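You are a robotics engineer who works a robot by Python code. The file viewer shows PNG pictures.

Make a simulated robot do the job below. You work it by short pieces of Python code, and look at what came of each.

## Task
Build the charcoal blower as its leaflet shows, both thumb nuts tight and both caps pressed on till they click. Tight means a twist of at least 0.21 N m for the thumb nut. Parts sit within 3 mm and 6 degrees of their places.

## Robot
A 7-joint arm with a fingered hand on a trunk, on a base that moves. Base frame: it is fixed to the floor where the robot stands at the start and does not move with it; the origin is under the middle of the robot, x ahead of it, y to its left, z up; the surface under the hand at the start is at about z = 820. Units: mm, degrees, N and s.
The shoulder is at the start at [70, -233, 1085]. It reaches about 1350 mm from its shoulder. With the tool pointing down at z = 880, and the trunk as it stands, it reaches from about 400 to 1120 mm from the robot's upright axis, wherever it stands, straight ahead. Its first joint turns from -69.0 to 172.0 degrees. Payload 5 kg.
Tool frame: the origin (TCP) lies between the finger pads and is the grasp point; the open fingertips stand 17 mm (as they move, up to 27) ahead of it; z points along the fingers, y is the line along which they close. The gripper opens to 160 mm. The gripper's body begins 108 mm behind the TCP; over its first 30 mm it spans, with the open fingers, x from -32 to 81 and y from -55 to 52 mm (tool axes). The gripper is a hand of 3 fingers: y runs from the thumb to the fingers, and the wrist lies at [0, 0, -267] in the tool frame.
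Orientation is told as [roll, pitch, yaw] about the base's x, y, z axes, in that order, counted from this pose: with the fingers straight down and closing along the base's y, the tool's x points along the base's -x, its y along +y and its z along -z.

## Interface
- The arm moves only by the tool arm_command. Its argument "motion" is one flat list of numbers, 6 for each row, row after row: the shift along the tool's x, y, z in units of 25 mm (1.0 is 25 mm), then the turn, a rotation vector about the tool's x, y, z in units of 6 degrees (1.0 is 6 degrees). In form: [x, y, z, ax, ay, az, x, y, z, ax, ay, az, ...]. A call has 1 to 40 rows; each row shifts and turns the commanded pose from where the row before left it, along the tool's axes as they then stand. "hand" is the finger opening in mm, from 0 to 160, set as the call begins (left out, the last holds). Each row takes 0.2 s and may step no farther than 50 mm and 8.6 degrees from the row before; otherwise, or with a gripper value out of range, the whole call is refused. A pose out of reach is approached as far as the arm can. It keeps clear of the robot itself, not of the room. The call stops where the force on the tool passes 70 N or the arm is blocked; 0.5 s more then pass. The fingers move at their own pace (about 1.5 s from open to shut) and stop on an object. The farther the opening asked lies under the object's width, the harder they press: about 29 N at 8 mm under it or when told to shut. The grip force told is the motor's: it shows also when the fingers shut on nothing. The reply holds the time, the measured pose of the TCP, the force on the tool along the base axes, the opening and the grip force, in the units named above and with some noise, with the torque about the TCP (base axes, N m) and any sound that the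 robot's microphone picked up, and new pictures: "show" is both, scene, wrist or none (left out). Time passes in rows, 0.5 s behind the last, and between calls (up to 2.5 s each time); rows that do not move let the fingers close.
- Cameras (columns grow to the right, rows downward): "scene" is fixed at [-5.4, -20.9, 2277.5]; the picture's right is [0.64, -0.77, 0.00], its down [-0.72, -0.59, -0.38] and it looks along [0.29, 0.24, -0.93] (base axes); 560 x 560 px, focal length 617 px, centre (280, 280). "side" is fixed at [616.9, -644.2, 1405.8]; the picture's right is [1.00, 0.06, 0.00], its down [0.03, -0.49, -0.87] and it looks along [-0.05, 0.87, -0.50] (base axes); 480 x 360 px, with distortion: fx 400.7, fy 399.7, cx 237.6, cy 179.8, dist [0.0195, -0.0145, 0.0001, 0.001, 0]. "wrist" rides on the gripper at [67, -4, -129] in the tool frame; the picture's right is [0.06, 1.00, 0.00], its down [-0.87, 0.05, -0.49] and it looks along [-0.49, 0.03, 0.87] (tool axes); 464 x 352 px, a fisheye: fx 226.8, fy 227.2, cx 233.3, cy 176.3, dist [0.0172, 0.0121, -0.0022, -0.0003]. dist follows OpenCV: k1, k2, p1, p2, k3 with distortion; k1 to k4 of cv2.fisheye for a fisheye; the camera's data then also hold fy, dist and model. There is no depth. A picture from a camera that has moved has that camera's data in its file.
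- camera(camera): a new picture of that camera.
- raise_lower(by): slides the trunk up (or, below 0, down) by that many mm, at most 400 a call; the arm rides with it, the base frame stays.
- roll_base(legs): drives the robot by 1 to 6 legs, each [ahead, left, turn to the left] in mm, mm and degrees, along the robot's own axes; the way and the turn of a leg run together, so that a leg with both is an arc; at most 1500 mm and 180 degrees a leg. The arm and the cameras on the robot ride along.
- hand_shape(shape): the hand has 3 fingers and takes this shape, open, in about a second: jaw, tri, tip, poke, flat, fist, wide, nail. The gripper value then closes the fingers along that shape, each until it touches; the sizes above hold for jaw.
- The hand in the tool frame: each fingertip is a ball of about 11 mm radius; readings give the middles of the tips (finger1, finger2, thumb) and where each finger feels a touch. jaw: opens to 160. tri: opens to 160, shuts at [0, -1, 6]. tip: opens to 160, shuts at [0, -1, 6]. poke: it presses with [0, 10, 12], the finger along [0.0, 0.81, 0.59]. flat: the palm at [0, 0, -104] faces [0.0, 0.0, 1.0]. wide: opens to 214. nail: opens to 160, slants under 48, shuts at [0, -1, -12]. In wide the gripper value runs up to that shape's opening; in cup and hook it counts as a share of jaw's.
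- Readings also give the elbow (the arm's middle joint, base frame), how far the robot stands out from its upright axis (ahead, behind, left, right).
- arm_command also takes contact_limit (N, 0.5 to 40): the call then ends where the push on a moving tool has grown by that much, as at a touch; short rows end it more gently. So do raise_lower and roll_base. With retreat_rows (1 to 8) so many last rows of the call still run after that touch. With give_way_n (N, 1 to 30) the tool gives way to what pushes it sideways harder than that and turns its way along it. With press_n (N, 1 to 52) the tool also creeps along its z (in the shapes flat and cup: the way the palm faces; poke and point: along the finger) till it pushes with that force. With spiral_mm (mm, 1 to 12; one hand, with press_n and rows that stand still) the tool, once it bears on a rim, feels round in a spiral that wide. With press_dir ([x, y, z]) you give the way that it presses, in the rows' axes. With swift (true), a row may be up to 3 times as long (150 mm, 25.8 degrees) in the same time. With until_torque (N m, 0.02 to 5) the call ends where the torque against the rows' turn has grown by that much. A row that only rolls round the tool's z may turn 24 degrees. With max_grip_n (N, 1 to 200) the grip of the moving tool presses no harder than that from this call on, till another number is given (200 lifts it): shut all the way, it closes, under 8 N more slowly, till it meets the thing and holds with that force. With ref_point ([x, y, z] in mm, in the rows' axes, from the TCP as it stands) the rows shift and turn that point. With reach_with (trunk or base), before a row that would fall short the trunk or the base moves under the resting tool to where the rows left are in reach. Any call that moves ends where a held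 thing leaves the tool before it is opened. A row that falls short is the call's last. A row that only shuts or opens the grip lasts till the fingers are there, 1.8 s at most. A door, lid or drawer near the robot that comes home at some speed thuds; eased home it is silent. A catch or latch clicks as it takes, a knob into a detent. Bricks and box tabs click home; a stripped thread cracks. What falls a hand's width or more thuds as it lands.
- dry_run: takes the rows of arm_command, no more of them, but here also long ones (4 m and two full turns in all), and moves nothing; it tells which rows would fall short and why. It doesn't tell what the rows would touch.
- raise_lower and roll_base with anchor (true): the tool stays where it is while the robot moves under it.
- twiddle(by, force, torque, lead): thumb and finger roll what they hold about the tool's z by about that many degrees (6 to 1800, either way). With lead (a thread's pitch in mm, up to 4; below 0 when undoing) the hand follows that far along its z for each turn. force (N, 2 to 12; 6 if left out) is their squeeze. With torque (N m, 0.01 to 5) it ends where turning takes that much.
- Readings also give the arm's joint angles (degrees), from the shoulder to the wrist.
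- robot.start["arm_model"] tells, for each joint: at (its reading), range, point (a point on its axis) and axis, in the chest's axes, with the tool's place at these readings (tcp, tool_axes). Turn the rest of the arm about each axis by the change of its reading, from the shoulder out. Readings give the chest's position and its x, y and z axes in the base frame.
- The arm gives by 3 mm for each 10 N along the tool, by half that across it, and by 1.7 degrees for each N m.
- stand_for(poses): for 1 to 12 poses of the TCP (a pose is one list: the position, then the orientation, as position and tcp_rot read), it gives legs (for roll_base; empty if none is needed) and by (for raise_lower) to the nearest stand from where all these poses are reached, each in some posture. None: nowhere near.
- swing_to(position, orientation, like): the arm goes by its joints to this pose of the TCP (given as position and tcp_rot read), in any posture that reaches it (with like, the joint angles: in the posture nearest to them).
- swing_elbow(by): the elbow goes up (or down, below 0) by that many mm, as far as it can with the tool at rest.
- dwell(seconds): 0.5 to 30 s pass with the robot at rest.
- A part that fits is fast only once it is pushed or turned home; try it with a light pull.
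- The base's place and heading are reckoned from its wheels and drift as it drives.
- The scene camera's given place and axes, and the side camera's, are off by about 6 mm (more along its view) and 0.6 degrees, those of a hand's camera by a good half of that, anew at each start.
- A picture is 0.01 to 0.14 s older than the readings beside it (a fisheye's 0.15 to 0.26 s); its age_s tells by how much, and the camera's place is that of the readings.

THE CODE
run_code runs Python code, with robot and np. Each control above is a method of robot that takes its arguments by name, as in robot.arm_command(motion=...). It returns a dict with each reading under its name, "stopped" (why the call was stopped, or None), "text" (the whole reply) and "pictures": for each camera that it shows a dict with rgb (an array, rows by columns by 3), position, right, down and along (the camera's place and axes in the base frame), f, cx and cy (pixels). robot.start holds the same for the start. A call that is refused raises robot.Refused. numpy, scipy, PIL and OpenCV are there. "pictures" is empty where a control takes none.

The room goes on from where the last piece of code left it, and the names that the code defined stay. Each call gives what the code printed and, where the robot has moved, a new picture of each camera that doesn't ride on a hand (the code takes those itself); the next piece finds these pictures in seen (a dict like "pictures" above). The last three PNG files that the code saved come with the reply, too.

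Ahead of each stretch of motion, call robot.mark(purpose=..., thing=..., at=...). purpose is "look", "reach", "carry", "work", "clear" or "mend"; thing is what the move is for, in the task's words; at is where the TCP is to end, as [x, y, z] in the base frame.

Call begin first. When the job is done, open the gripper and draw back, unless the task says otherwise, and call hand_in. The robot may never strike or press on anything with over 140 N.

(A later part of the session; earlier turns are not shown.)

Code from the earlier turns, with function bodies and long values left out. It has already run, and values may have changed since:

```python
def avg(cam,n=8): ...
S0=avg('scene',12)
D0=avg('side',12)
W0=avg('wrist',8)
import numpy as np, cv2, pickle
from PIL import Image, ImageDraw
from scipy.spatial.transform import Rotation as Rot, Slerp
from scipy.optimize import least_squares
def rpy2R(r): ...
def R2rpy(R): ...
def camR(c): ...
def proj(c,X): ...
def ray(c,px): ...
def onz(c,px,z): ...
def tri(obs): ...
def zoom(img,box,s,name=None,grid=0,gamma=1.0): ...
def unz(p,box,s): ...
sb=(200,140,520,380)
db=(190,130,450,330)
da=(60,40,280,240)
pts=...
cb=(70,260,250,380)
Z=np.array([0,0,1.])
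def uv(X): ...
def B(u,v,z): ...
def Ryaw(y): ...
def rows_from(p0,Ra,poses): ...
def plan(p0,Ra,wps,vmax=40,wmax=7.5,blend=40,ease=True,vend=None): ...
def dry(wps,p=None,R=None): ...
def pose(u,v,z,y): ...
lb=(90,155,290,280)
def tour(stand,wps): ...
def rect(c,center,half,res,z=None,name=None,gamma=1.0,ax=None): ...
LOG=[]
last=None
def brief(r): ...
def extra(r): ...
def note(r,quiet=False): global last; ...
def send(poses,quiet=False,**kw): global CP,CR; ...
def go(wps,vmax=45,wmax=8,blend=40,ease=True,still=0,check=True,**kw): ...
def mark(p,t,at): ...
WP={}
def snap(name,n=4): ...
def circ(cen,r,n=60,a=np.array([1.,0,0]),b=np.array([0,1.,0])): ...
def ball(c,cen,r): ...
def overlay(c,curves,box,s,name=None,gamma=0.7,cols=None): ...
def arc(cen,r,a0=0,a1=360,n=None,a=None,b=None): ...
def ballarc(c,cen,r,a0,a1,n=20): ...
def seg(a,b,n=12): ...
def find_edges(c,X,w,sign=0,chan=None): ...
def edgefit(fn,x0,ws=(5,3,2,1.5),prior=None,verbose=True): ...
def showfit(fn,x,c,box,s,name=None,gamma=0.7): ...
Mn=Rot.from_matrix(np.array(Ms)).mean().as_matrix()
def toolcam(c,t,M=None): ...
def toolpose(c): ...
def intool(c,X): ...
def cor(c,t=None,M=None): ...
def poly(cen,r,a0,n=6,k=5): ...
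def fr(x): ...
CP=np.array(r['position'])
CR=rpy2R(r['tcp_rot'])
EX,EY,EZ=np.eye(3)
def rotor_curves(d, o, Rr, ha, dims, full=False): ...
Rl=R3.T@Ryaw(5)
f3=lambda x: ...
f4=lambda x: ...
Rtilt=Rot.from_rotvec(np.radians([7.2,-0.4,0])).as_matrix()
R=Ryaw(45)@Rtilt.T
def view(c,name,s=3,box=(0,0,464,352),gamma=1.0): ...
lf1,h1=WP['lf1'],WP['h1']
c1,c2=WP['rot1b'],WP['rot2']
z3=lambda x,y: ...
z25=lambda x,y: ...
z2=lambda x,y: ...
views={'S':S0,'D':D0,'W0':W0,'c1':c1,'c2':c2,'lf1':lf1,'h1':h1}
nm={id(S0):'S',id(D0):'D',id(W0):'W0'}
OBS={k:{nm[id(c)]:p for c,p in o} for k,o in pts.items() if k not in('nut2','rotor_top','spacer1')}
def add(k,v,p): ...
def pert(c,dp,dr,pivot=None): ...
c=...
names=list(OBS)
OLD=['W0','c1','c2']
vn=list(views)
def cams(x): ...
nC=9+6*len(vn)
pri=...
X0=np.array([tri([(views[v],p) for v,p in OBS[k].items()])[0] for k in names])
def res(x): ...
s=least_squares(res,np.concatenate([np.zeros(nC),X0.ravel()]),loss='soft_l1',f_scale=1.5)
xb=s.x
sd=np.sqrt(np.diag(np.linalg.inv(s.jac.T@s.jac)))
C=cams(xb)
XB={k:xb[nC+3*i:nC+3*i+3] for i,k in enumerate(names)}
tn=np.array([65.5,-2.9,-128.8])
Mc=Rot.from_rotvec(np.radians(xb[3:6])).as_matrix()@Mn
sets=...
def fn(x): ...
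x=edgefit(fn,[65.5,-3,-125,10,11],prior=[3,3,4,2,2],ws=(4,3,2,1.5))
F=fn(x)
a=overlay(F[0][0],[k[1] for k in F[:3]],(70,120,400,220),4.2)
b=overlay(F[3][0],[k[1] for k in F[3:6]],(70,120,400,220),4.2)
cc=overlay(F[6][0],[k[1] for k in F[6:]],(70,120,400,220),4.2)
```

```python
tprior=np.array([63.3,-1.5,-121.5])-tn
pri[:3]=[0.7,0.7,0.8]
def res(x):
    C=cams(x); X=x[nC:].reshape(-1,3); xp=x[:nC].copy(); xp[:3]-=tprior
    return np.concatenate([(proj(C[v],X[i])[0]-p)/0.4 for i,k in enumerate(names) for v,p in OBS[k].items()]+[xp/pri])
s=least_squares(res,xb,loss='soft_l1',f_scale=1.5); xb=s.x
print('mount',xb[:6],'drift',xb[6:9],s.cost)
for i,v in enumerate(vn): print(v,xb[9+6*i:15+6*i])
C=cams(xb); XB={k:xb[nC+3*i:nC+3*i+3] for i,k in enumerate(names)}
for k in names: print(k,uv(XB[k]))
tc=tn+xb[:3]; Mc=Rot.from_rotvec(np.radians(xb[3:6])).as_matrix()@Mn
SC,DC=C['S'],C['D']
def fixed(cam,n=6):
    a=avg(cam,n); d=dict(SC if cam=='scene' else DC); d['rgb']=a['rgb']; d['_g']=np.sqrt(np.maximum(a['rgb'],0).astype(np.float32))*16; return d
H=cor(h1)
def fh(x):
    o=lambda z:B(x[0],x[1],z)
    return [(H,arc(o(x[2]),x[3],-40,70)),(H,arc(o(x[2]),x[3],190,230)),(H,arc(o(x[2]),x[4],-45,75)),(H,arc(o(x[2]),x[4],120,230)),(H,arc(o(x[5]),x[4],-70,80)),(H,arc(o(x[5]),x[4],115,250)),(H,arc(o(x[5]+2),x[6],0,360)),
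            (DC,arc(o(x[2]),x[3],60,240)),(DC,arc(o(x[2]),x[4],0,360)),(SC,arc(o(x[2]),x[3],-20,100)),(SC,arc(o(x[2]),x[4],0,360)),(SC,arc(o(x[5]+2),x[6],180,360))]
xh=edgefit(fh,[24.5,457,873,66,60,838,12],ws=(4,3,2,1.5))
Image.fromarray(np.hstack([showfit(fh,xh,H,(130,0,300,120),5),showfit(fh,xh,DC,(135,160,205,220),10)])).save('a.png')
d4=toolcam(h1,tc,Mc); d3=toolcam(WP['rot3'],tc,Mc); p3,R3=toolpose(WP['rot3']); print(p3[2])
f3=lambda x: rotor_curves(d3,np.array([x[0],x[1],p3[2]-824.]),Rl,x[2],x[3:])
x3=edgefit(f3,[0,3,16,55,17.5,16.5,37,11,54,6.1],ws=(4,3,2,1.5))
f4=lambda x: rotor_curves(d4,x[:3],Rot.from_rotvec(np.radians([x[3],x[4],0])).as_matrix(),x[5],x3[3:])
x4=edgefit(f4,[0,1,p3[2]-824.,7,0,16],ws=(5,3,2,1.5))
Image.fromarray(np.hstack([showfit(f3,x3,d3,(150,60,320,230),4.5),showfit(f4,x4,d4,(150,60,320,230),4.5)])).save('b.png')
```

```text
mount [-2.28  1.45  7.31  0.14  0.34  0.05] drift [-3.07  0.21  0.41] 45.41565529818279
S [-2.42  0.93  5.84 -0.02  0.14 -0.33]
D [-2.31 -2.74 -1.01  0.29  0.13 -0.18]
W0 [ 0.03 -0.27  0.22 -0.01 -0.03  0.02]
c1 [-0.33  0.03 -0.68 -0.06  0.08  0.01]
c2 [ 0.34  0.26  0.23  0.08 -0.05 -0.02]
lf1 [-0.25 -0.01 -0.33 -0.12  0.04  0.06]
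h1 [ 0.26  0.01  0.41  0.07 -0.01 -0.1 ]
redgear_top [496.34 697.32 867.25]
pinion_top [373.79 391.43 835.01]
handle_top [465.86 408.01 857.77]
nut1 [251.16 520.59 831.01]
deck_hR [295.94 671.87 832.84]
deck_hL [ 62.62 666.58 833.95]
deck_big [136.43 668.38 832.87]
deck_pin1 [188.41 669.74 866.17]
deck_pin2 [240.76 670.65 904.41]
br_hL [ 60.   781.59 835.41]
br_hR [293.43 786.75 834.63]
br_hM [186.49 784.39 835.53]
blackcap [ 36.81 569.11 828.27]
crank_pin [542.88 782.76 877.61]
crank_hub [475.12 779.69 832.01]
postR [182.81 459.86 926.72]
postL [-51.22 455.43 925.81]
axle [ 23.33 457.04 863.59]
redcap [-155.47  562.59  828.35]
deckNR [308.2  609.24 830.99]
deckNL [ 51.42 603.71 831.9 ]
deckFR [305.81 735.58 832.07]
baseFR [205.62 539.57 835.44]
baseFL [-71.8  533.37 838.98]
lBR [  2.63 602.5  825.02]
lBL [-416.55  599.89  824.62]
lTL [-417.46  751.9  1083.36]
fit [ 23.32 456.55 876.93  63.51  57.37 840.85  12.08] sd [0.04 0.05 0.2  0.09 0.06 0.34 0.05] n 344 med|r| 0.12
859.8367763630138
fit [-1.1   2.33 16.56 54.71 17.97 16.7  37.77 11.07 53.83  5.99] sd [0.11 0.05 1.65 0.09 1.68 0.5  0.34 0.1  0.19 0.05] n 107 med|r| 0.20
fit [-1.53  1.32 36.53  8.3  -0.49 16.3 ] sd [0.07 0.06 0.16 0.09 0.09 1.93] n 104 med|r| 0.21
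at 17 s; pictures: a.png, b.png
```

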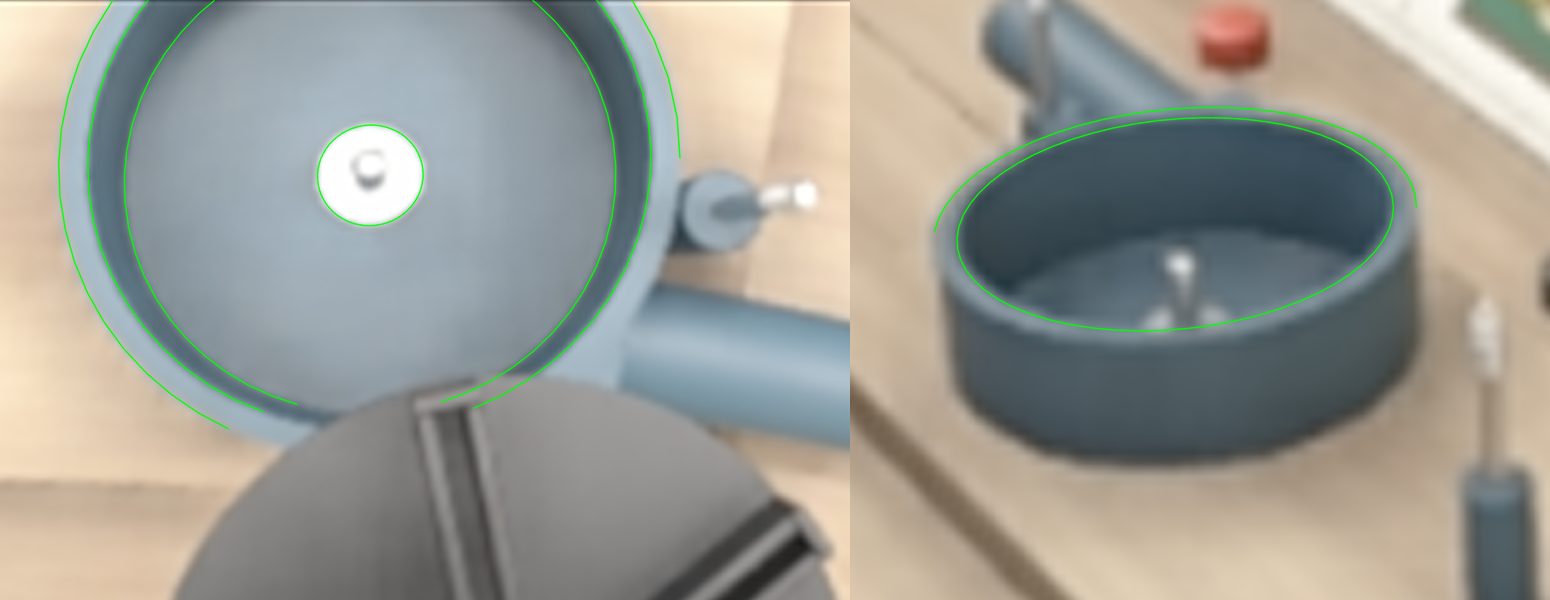

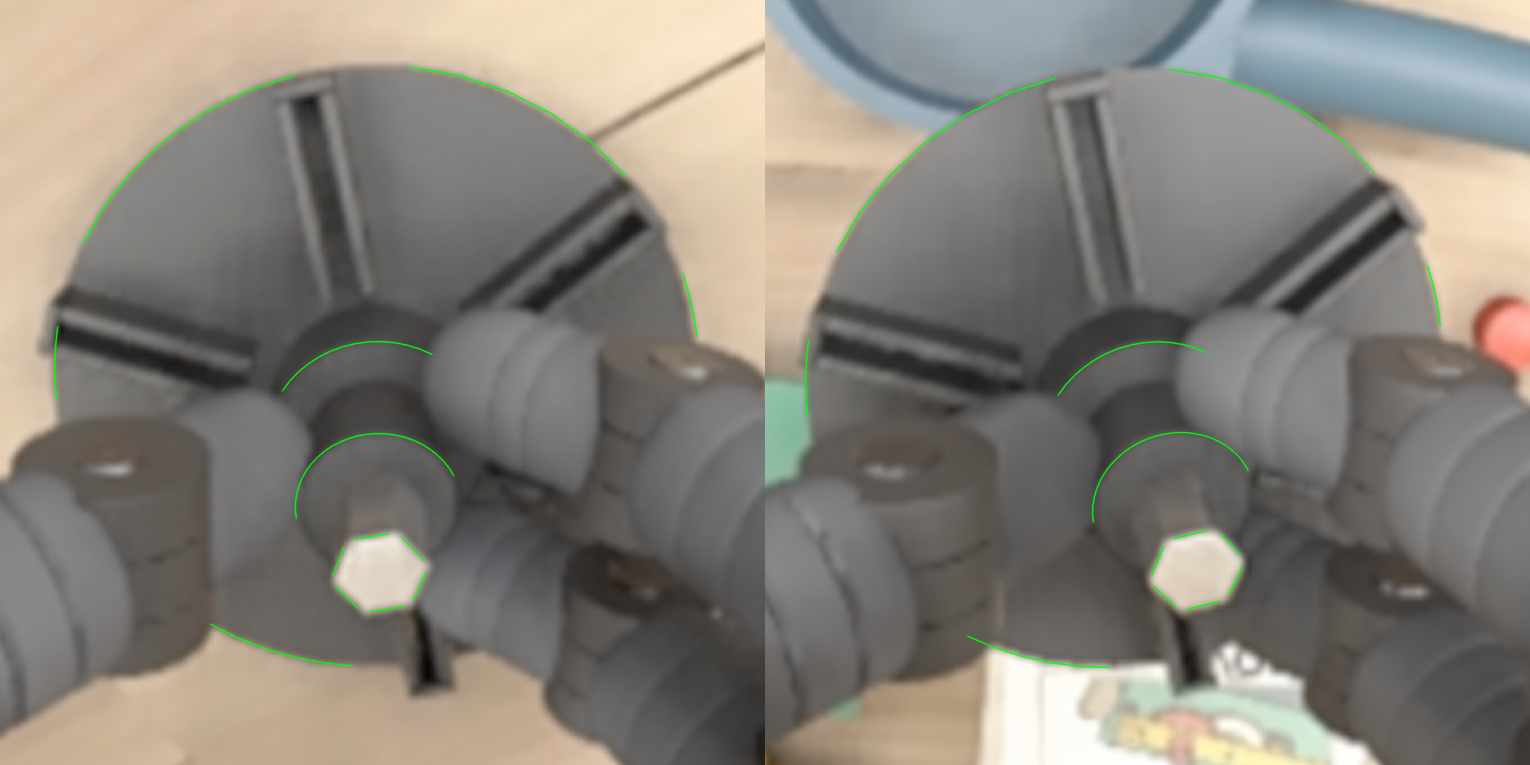

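```python
def onplane(c,px,p0,n):
    d=ray(c,px)[0]; p=np.array(c['position']); return p+d*((np.array(p0)-p)@n)/(d@n)
d4=toolcam(h1,tc,Mc)
for k,p,x in [('f1 dist',(897,420),27),('f1 mid',(1072,522),28),('f2 dist',(872,570),-3),('th dist',(540,485),14),('th mid',(322,565),16),('f1 mid outer',(1148,550),28),('th mid outer',(240,600),16)]:
    print(k,onplane(d4,z3(*p),[x,0,0],EX))
Dn=fixed('side'); Sn=fixed('scene')
p,R=toolpose(h1)
cur=[seg(p+R@np.array([0,-90,z]),p+R@np.array([0,90,z])) for z in (0,-50,-100,-150,-200,-267)]+[seg(p,p+R@np.array([0,0,-267]))]
a=overlay(Dn,cur,(140,0,240,160),6); b=overlay(Sn,cur,(230,150,330,310),6)
Image.fromarray(np.hstack([a,b])).save('a.png')
```

```text
f1 dist [ 27.    34.15 -14.63]
f1 mid [ 28.    49.02 -50.98]
f2 dist [ -3.    35.03 -14.86]
th dist [ 14.   -25.33 -21.02]
th mid [ 16.   -49.51 -52.14]
f1 mid outer [ 28.    57.8  -57.36]
th mid outer [ 16.   -57.38 -61.63]
at 17 s; pictures: a.png
```

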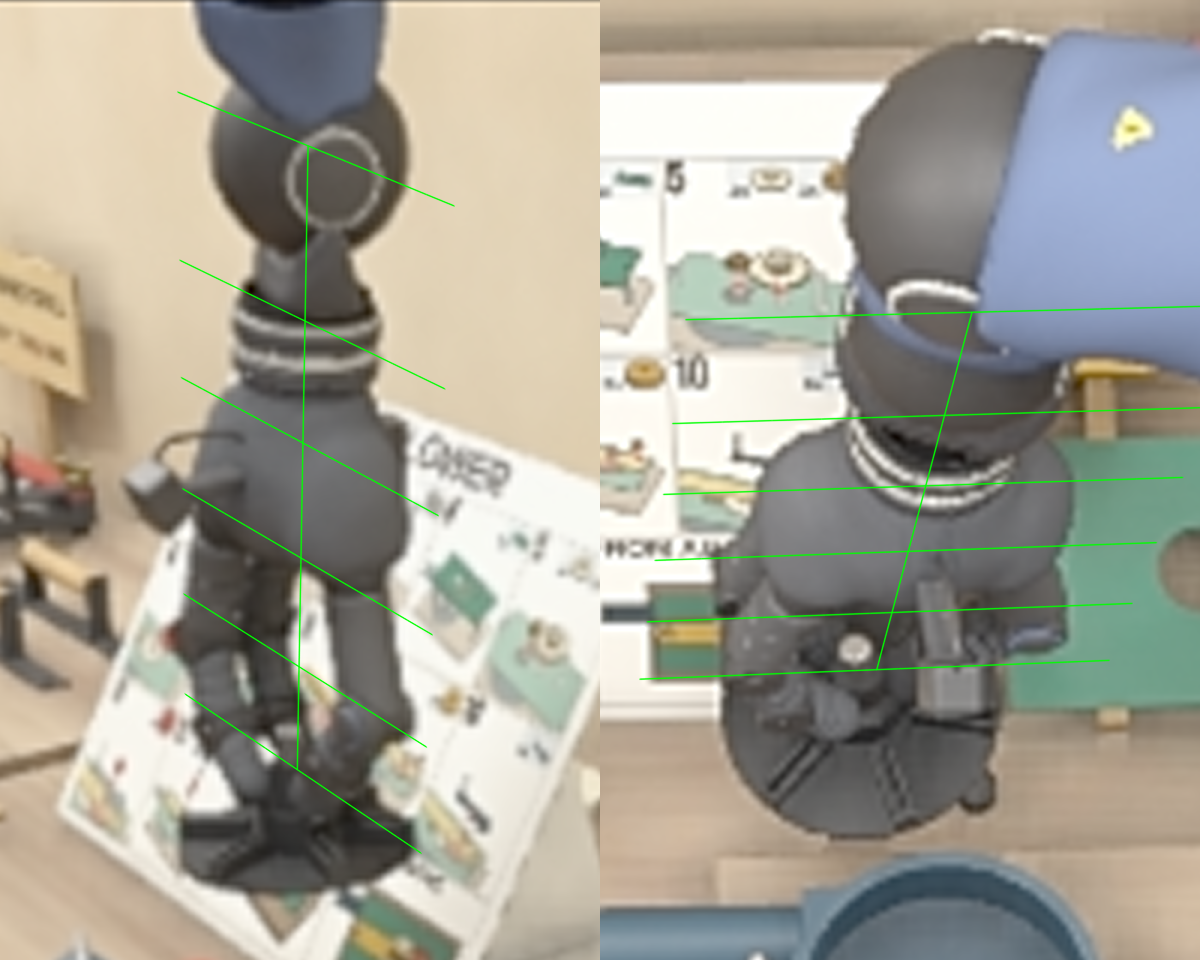

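```python
Rtilt=Rot.from_rotvec(np.radians([8.3,-0.5,0])).as_matrix()
R=Ryaw(85.7)@Rtilt.T
o_t=np.array([-1.2,1.0,39.5])    # disc bottom centre in the tool frame
HC=np.array([23.3,456.6])
def tcp_for(X,R,o): return np.array(X)-R@o
mark('carry','rotor',tcp_for(B(*HC,843),R,o_t))
r=go([(tcp_for(B(HC[0],HC[1],935),R,o_t),R),(tcp_for(B(*HC,888),R,o_t),R)],vmax=30,blend=35)
c=snap('h2',6); view(c,'a.png',2.5)
p,Rm=toolpose(c); print(uv(p-CP),np.degrees(Rot.from_matrix(Rm@CR.T).as_rotvec()))
H2=cor(c)
def fh2(x):
    o=lambda z:B(x[0],x[1],z)
    return [(H2,arc(o(877),63.5,225,400)),(H2,arc(o(877),57.4,240,390))]
xh2=edgefit(fh2,HC,ws=(4,3,2,1.5))
d4=toolcam(c,tc,Mc)
x4=edgefit(f4,x4,ws=(3,2,1.5))
print('rotor bottom',uv(p+Rm@(x4[:3]+3*Rtilt[:,2])))
Image.fromarray(np.hstack([showfit(fh2,xh2,H2,(130,40,340,230),4),showfit(f4,x4,d4,(130,40,340,230),4)])).save('b.png')
```

```text
t=19.2 uv=[ 28.42 461.37 926.5 ] rot=[8.3, 0.5, 85.7] F=[-0.5, -0.6, -0.9] T=[0.01, 0.0, 0.03] w=11.9 g=14.1 stop=None
   tips [[15.5, 15.3, 6.8], [-15.1, 17.5, 6.5], [-0.1, -15.0, 4.1]] J [107.2, 43.3, -124.6, 129.1, -61.4, 3.3, 28.2] ['touch: [[8.2, 11.3, 6.2], [-9.3, 11.0, 5.9], [-0.4, -6.3, 4.9]]', "joints allow a turn about the tool's z of: [140.0, -200.0]"]
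   meas-cmd [-0.13  0.53 -0.45] [-0.   -0.   -0.04]
[-0.44  0.21  0.12] [-0.11 -0.02  0.06]
fit [ 22.72 457.23] sd [0.07 0.08] n 52 med|r| 0.20
fit [-1.42  1.16 35.84  8.55 -0.63 16.67] sd [0.07 0.07 0.17 0.09 0.11 1.32] n 102 med|r| 0.13
rotor bottom [ 23.   457.21 888.76]
at 19 s; pictures: scene, side, a.png, b.png
```

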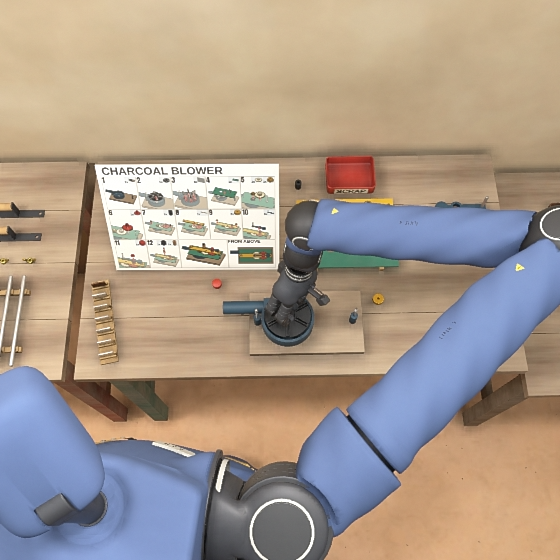

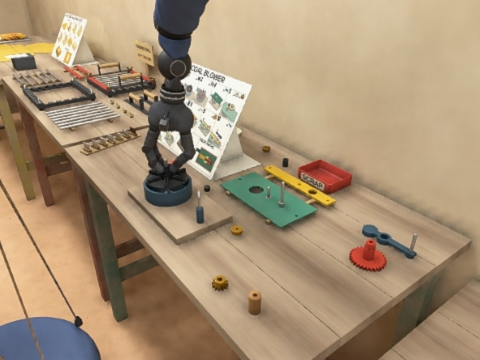

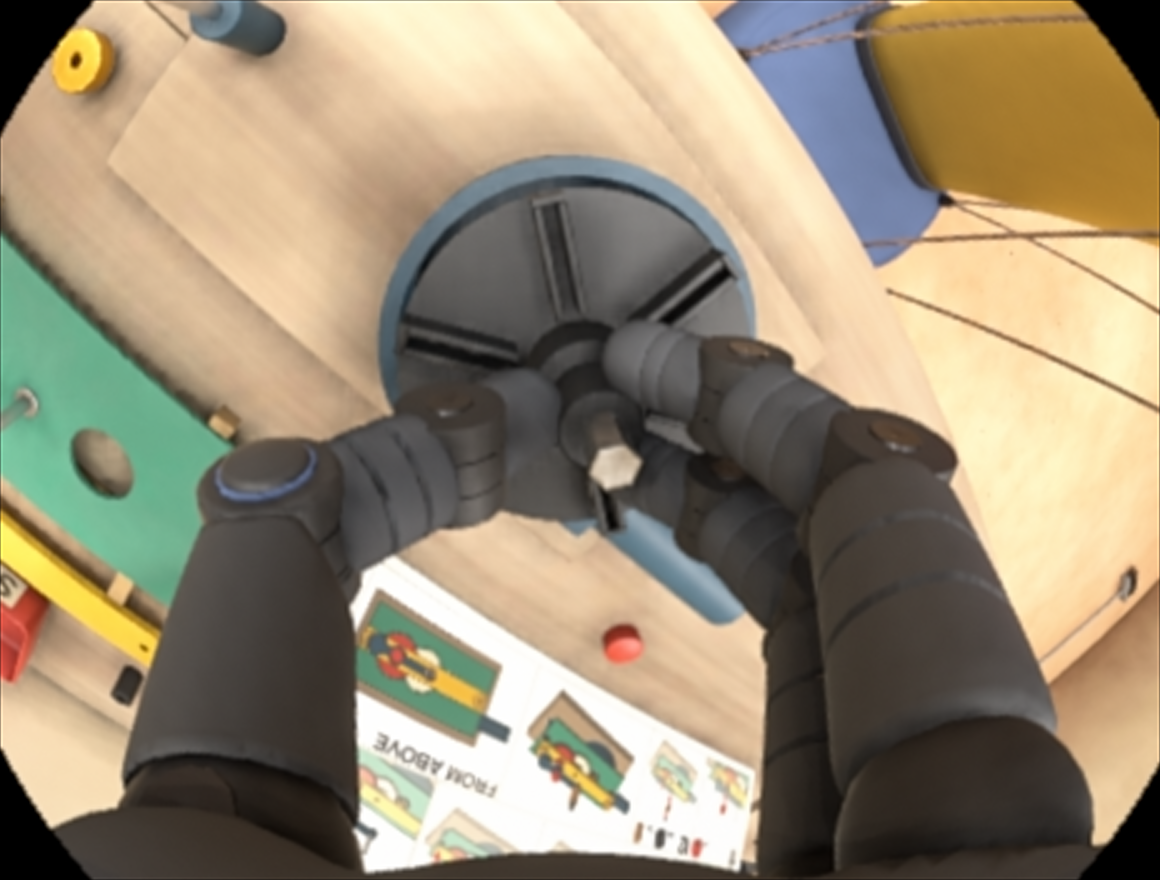

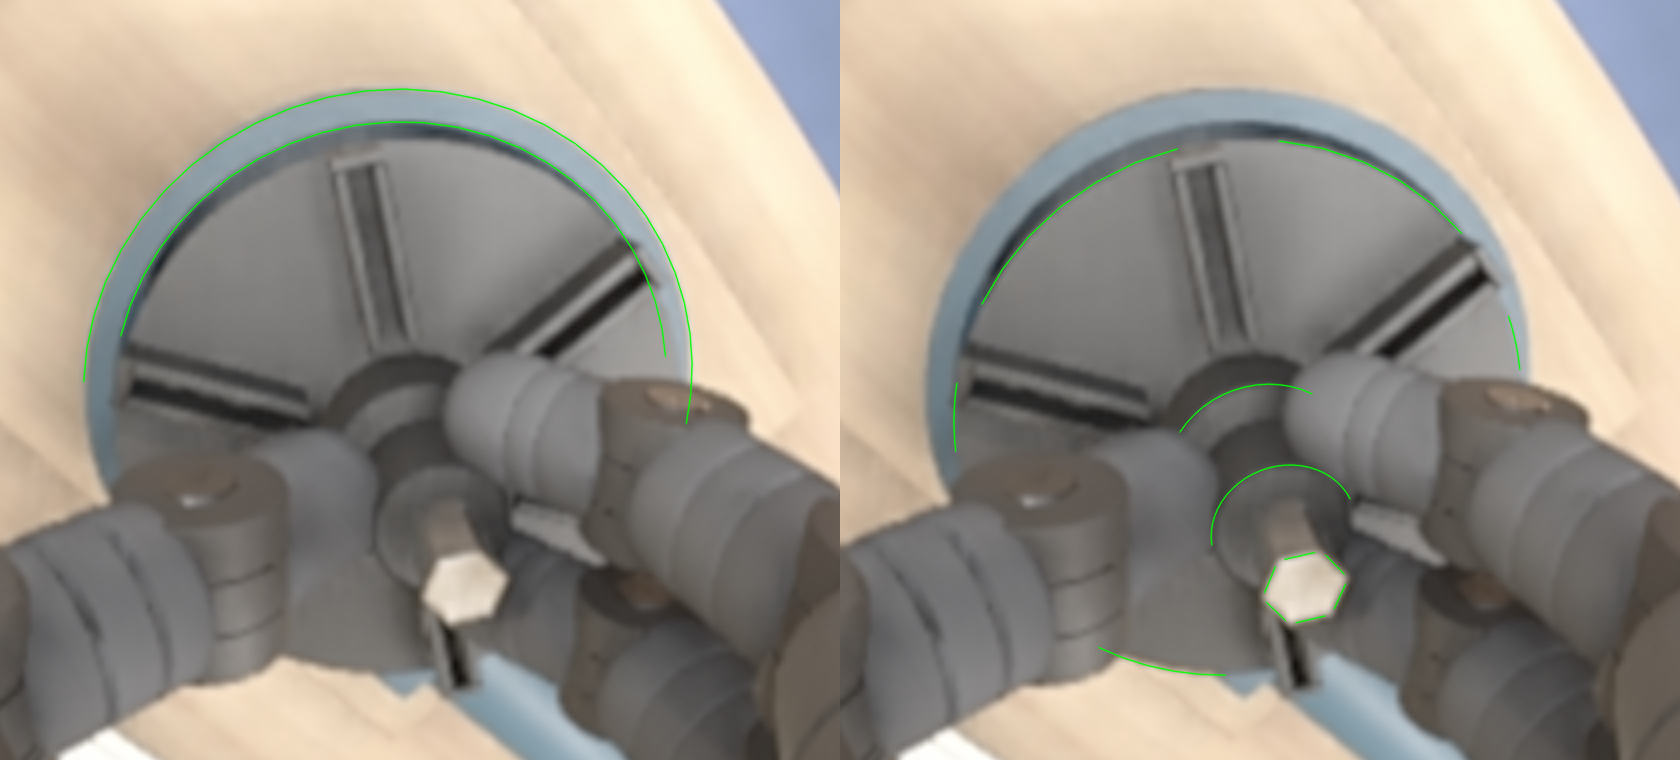

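```python
def sync(r=None):
    global CP,CR
    c=robot.camera(camera='wrist')['pictures']['wrist']; p,R=toolpose(c)
    CP=(p+np.array(last['position']))/2; CR=Rot.from_matrix(np.array([R,rpy2R(last['tcp_rot'])])).mean().as_matrix()
def down(dz,lim=4,step=5,dxy=(0,0),**kw):
    n=int(np.ceil(abs(dz)/step)); p0=CP.copy(); o=B(dxy[0],dxy[1],0)
    ps=[(p0+o*min(1,(i+1)/2)-Z*dz*(i+1)/n,CR) for i in range(n)]
    r=send(ps,contact_limit=lim,**kw)
    if r['stopped']: sync()
    return r
mark('carry','rotor',CP-Z*46)
r=down(49,lim=4,dxy=(-0.3,0))
c=snap('h3',6); view(c,'a.png',5,(130,40,340,230),0.7)
p,Rm=toolpose(c); d4=toolcam(c,tc,Mc); x4=edgefit(f4,x4,ws=(3,2,1.5)); print('rotor bottom',uv(p+Rm@(x4[:3]+3*Rtilt[:,2])))
```

```text
t=21.9 uv=[ 27.7  460.02 883.1 ] rot=[8.3, 0.5, 85.7] F=[-0.3, 0.8, 1.9] T=[0.01, -0.03, 0.02] w=12.5 g=13.6 stop=stopped in row 10: the force on the tool changed by as much as was asked; the commanded pose now lies on the row's line, as far along as the tool got
   tips [[15.5, 15.3, 6.8], [-15.7, 15.7, 5.6], [0.0, -16.8, 4.2]] J [101.6, 43.1, -124.1, 126.8, -60.8, -0.8, 26.1] ['touch: [[9.5, 11.6, 8.0], [-9.1, 10.9, 6.3], [0.1, -7.1, 4.9]]', "joints allow a turn about the tool's z of: [140.0, -200.0]", "stopped in row 10: the force on the tool changed by as much as was asked; the commanded pose now lies on the row's line, as far along as the tool got"]
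   meas-cmd [-0.55 -0.82  5.15] [-0.   -0.   -0.04]
fit [-1.38  1.44 35.41  8.03 -0.68 15.91] sd [0.08 0.07 0.15 0.09 0.09 1.38] n 103 med|r| 0.13
rotor bottom [ 24.73 458.54 844.49]
at 22 s; pictures: scene, side, a.png
```

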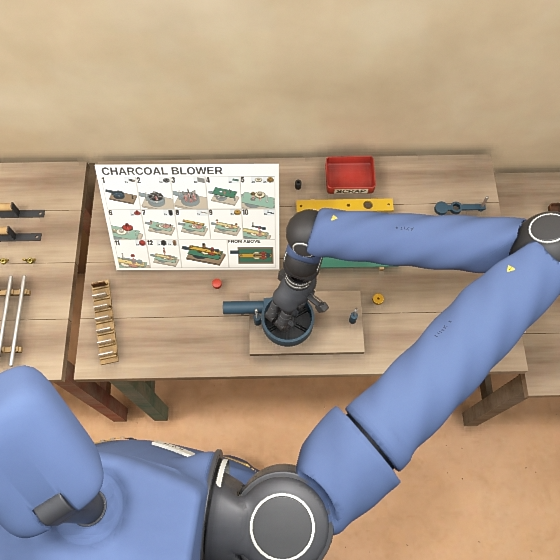

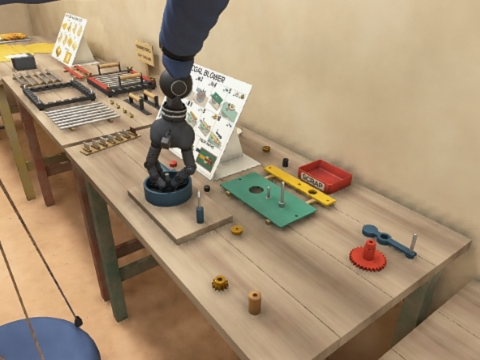

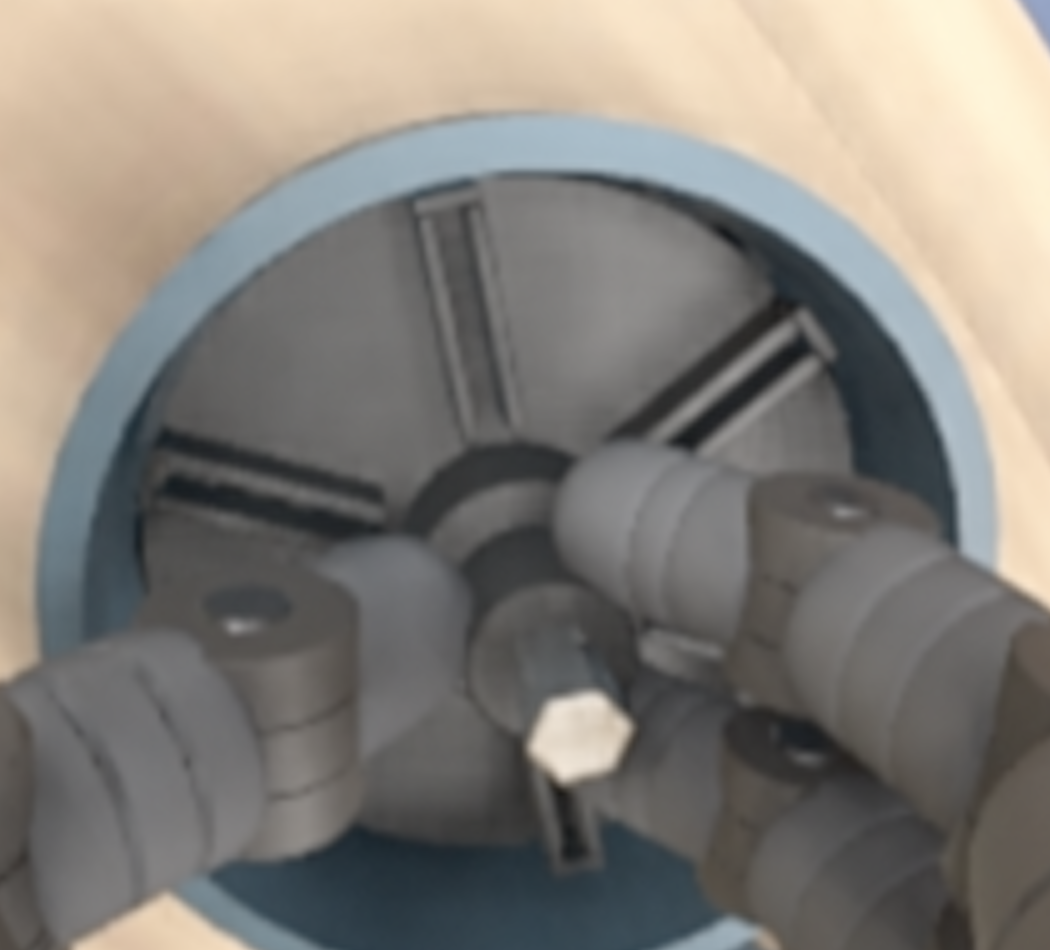

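```python
cmdp,cmdR=LOG[-1]['cmd']; CR=cmdR; CP=np.array([cmdp[0],cmdp[1],CP[2]]); print(uv(CP))
def down(dz,lim=4,step=5,dxy=(0,0),**kw):
    global CP,CR
    n=int(np.ceil(abs(dz)/step)); p0=CP.copy(); o=B(dxy[0],dxy[1],0)
    ps=[(p0+o*min(1,(i+1)/2)-Z*dz*(i+1)/n,CR) for i in range(n)]
    r=send(ps,contact_limit=lim,**kw)
    if r['stopped']:
        c=robot.camera(camera='wrist')['pictures']['wrist']; p,R=toolpose(c); CP[2]=(p[2]+r['position'][2])/2
    return r
mark('clear','rotor',CP+Z*70)
r=send([(CP,CR)],hand=26)
mark('reach','vane',B(-410,372,880))
r=go([(CP+Z*85,CR),(B(-140,480,1020),Ryaw(88))],vmax=42,blend=40)
r=note(robot.hand_shape(shape='tip'))
c=snap('lf2',8); Image.fromarray(zoom(c['rgb'],(0,0,464,352),3)[::-1,::-1]).save('a.png')
print(c['cR'].T@(c['position']-c['cp']), c['tR'].T@(c['position']-c['tp']))
```

```text
[ 28.25 460.84 882.72]
t=23.1 uv=[ 27.73 459.74 882.8 ] rot=[8.3, 0.4, 85.7] F=[-0.4, -0.2, 0.1] T=[0.0, 0.01, 0.01] w=26.2 g=0.0 stop=None
   tips [[15.2, 23.7, 5.6], [-15.2, 24.4, 6.2], [-0.2, -24.5, 4.9]] J [101.6, 43.1, -124.1, 126.9, -60.7, -0.9, 26.1] ['mean force: [0.41, 0.13, 0.86]', "joints allow a turn about the tool's z of: [140.0, -200.0]"]
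   meas-cmd [-0.52 -1.1   0.08] [ 0.1  -0.01 -0.04]
t=25.3 uv=[-141.74  478.96 1019.3 ] rot=[-0.1, 0.1, 88.0] F=[0.4, 0.5, -0.4] T=[-0.03, 0.0, -0.02] w=26.1 g=0.0 stop=None
   tips [[15.2, 23.7, 5.6], [-15.2, 24.4, 6.2], [-0.2, -24.5, 4.9]] J [111.4, 22.6, -112.7, 130.4, -67.0, 5.9, 50.1] ["joints allow a turn about the tool's z of: [120.0, -220.0]"]
   meas-cmd [-1.74 -1.04 -0.7 ] [-0.1 -0.1  0. ]
t=26.2 uv=[-142.1   478.99 1019.3 ] rot=[-0.1, 0.1, 88.0] F=[0.2, 0.0, -0.1] T=[0.0, 0.01, -0.04] w=150.3 g=0.1 stop=None
   tips [[14.5, 88.9, 7.3], [-14.7, 88.7, 7.1], [1.1, -90.1, 4.6]] J [111.4, 22.6, -112.7, 130.4, -67.0, 5.9, 50.1] []
[  65.17   -2.56 -128.8 ] [  66.3    -4.93 -129.38]
at 26 s; pictures: scene, side, a.png
```

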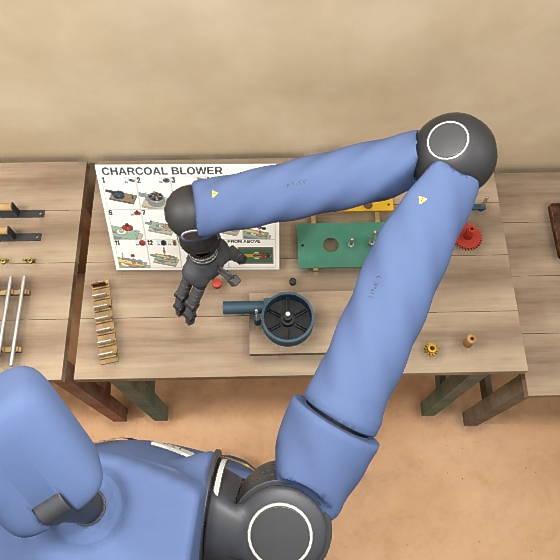

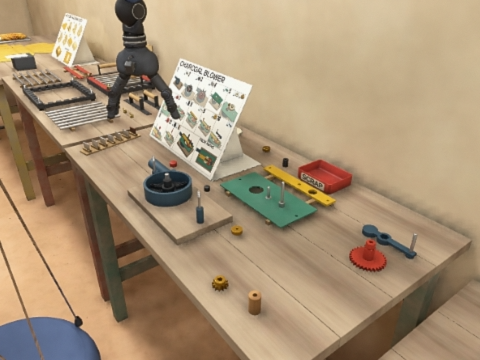

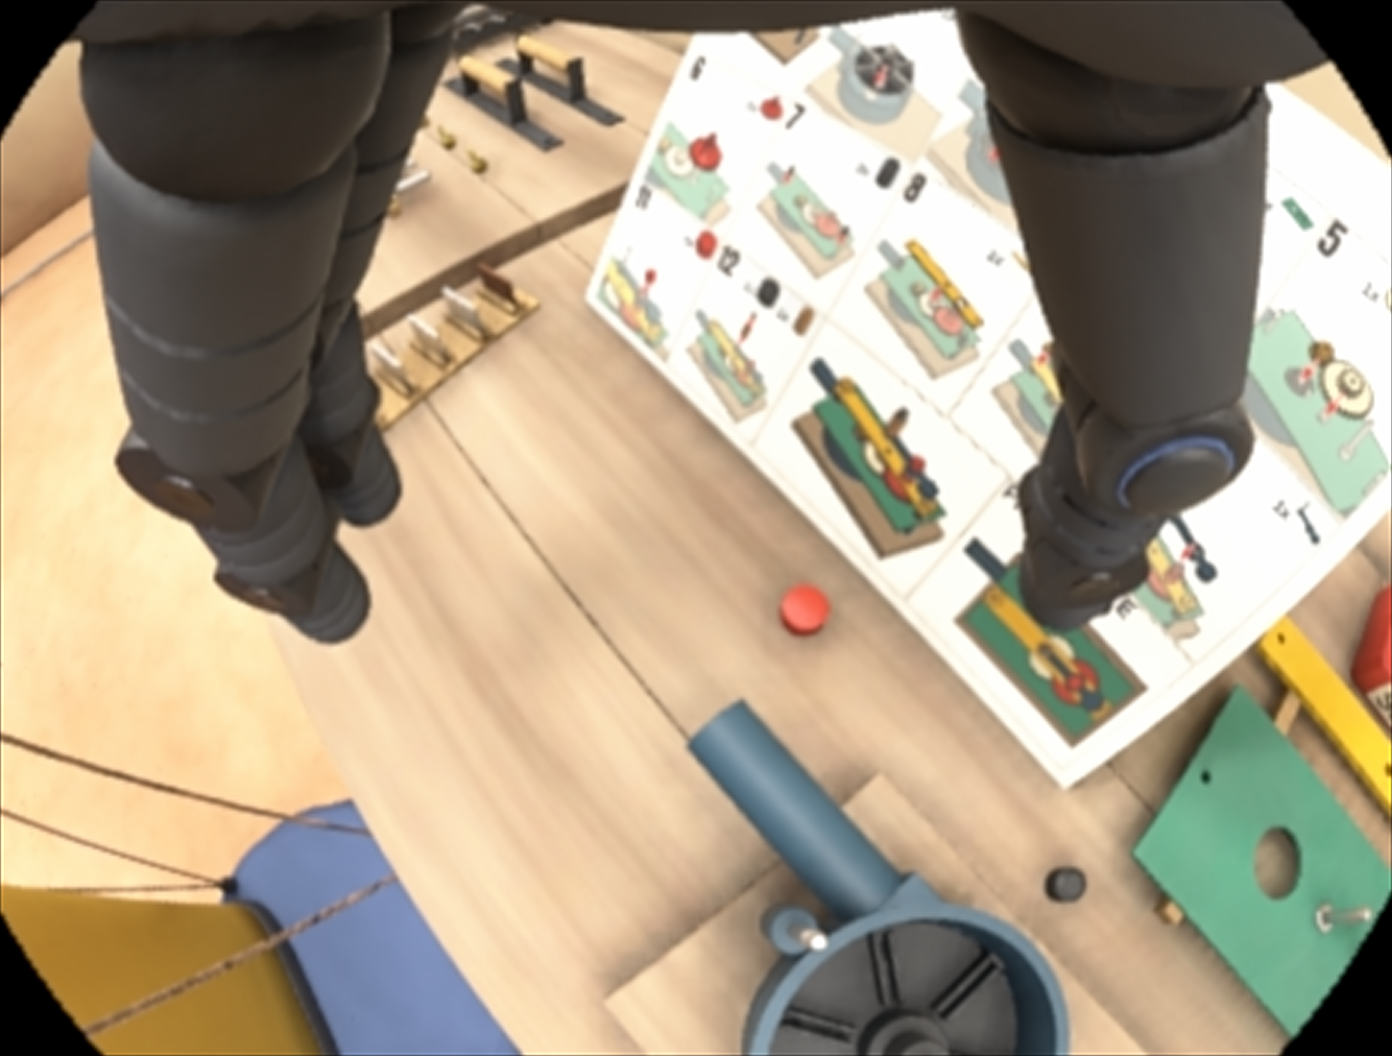

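```python
a=(XB['lBR']-XB['lBL']); Wd=np.linalg.norm(a); a/=Wd; b=XB['lTL']-XB['lBL']; Hd=np.linalg.norm(b); b/=Hd; cen=XB['lBL']+a*Wd/2+b*Hd/2; print(Wd,Hd)
def leaf(c,x0,x1,y0,y1,res=0.3,g=1.6): return rect(c,XB['lBL']+a*(x0+x1)/2+b*(y0+y1)/2,((x1-x0)/2,(y1-y0)/2),res,ax=(a,b),gamma=g)
Image.fromarray(leaf(cor(WP['lf2']),0,420,0,297)).save('a.png')
Image.fromarray(np.hstack([leaf(cor(WP['h1']),300,420,80,270,0.2),leaf(cor(WP['lf1']),0,190,80,270,0.2)])).save('b.png')
Image.fromarray(leaf(cor(WP['h2']),160,420,0,110,0.18)).save('c.png')
```

```text
419.18444938525204 300.09352179999564
at 26 s; pictures: a.png, b.png, c.png
```

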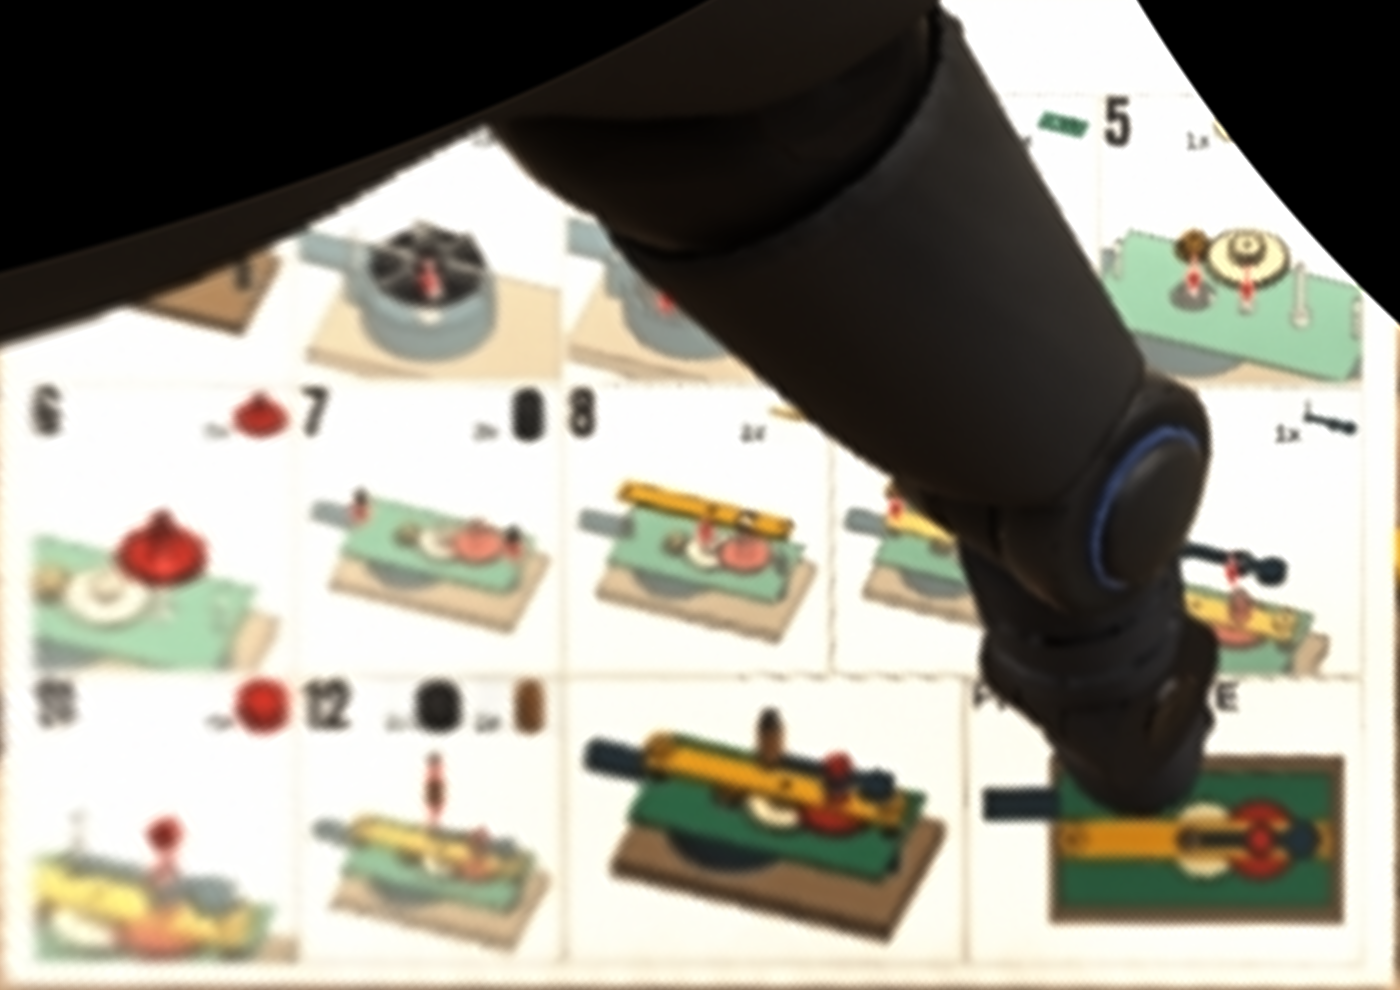

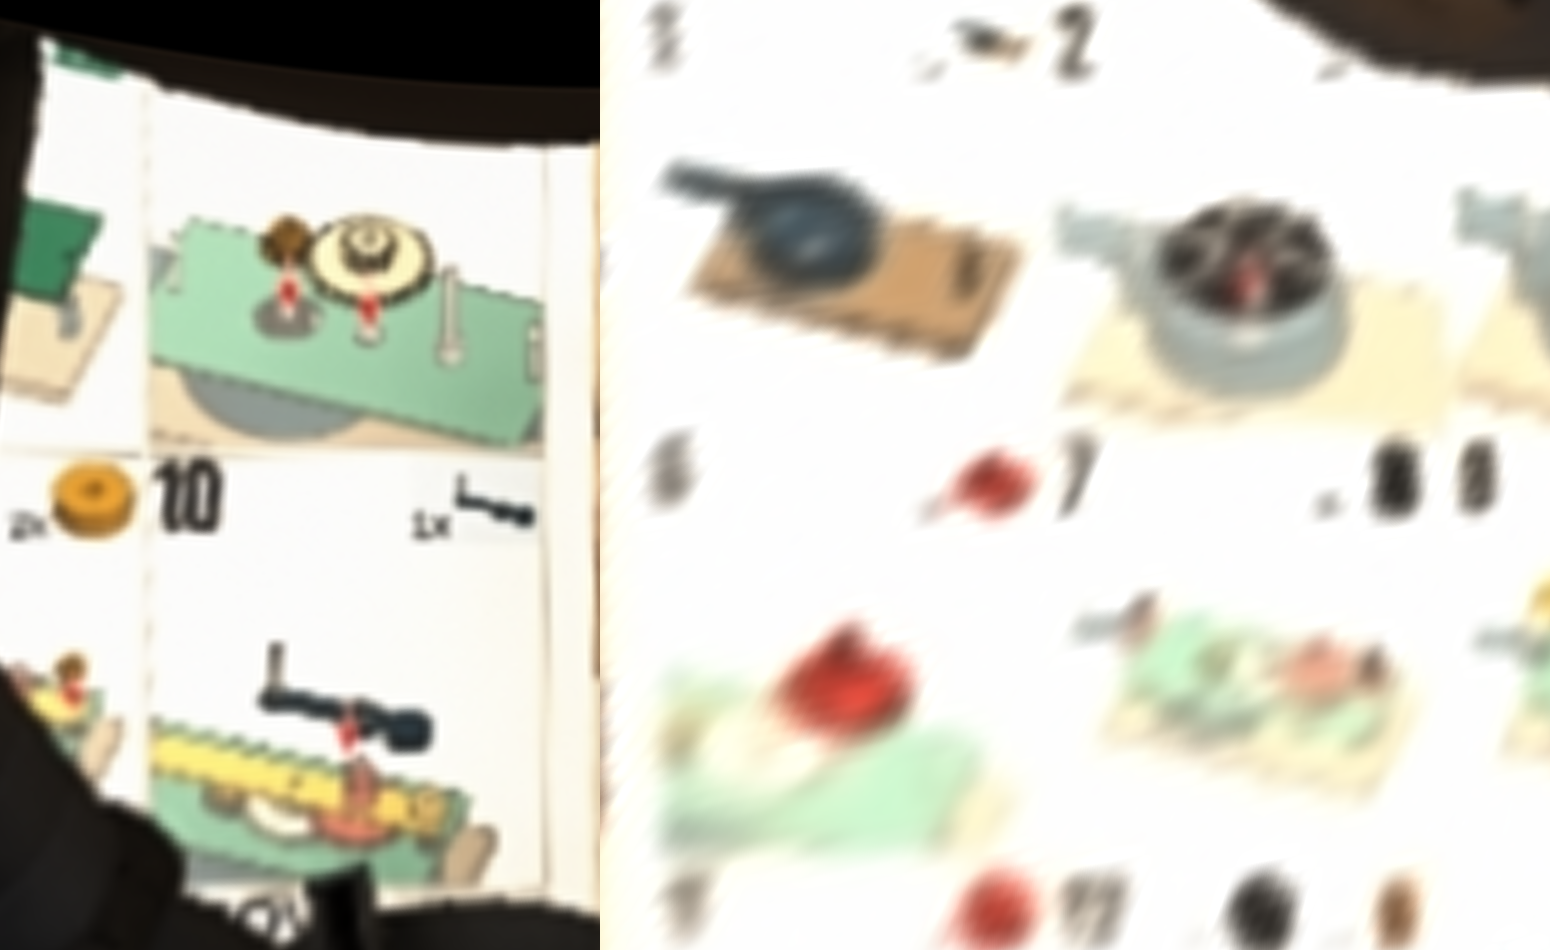

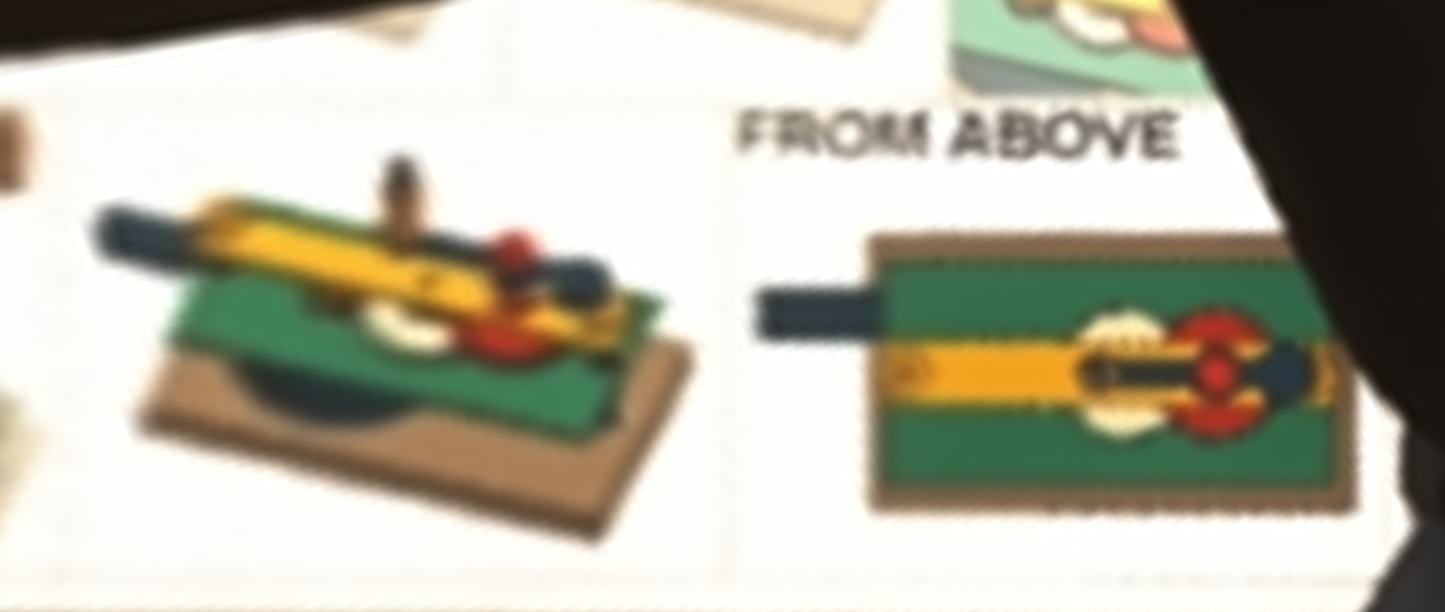

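```python
ims=[rect(x,B(-425,460,853),(50,120),0.3,gamma=0.8) for x in (SC,cor(WP['h1']),cor(WP['lf2']),DC)]
Image.fromarray(np.hstack(ims)).save('b.png')
for p in [(200,165),(203,240),(250,655),(200,663),(297,645)]: print(uv(onz(SC,unz(p,cb,7),853)))
mark('reach','vane',B(-410,372,858))
r=go([(B(-400,380,960),Ryaw(135)),(B(-409,372,915),Ryaw(140))],vmax=45,blend=50,hand=18)
c=snap('r1',8); view(c,'a.png')
print(c['cR'].T@(c['position']-c['cp']), c['tR'].T@(c['position']-c['tp']))
```

```text
[-449.07  551.68  853.  ]
[-444.79  523.06  853.  ]
[-411.77  371.65  853.  ]
[-428.53  368.82  853.  ]
[-396.09  375.19  853.  ]
t=28.6 uv=[-409.87  371.12  915.8 ] rot=[0.0, -0.1, 140.0] F=[0.2, 0.1, -0.1] T=[0.02, 0.03, -0.02] w=27.6 g=2.1 stop=None
   tips [[15.3, 21.5, 7.6], [-15.2, 21.1, 7.2], [-0.3, -31.6, 5.2]] J [103.0, -11.3, -111.8, 120.1, -62.8, -0.8, 21.6] ["joints allow a turn about the tool's z of: [150.0, -200.0]"]
   meas-cmd [-0.87 -0.88  0.8 ] [0.06 0.08 0.  ]
[  66.88   -3.01 -129.9 ] [  67.67   -3.71 -129.22]
at 29 s; pictures: scene, side, b.png, a.png
```

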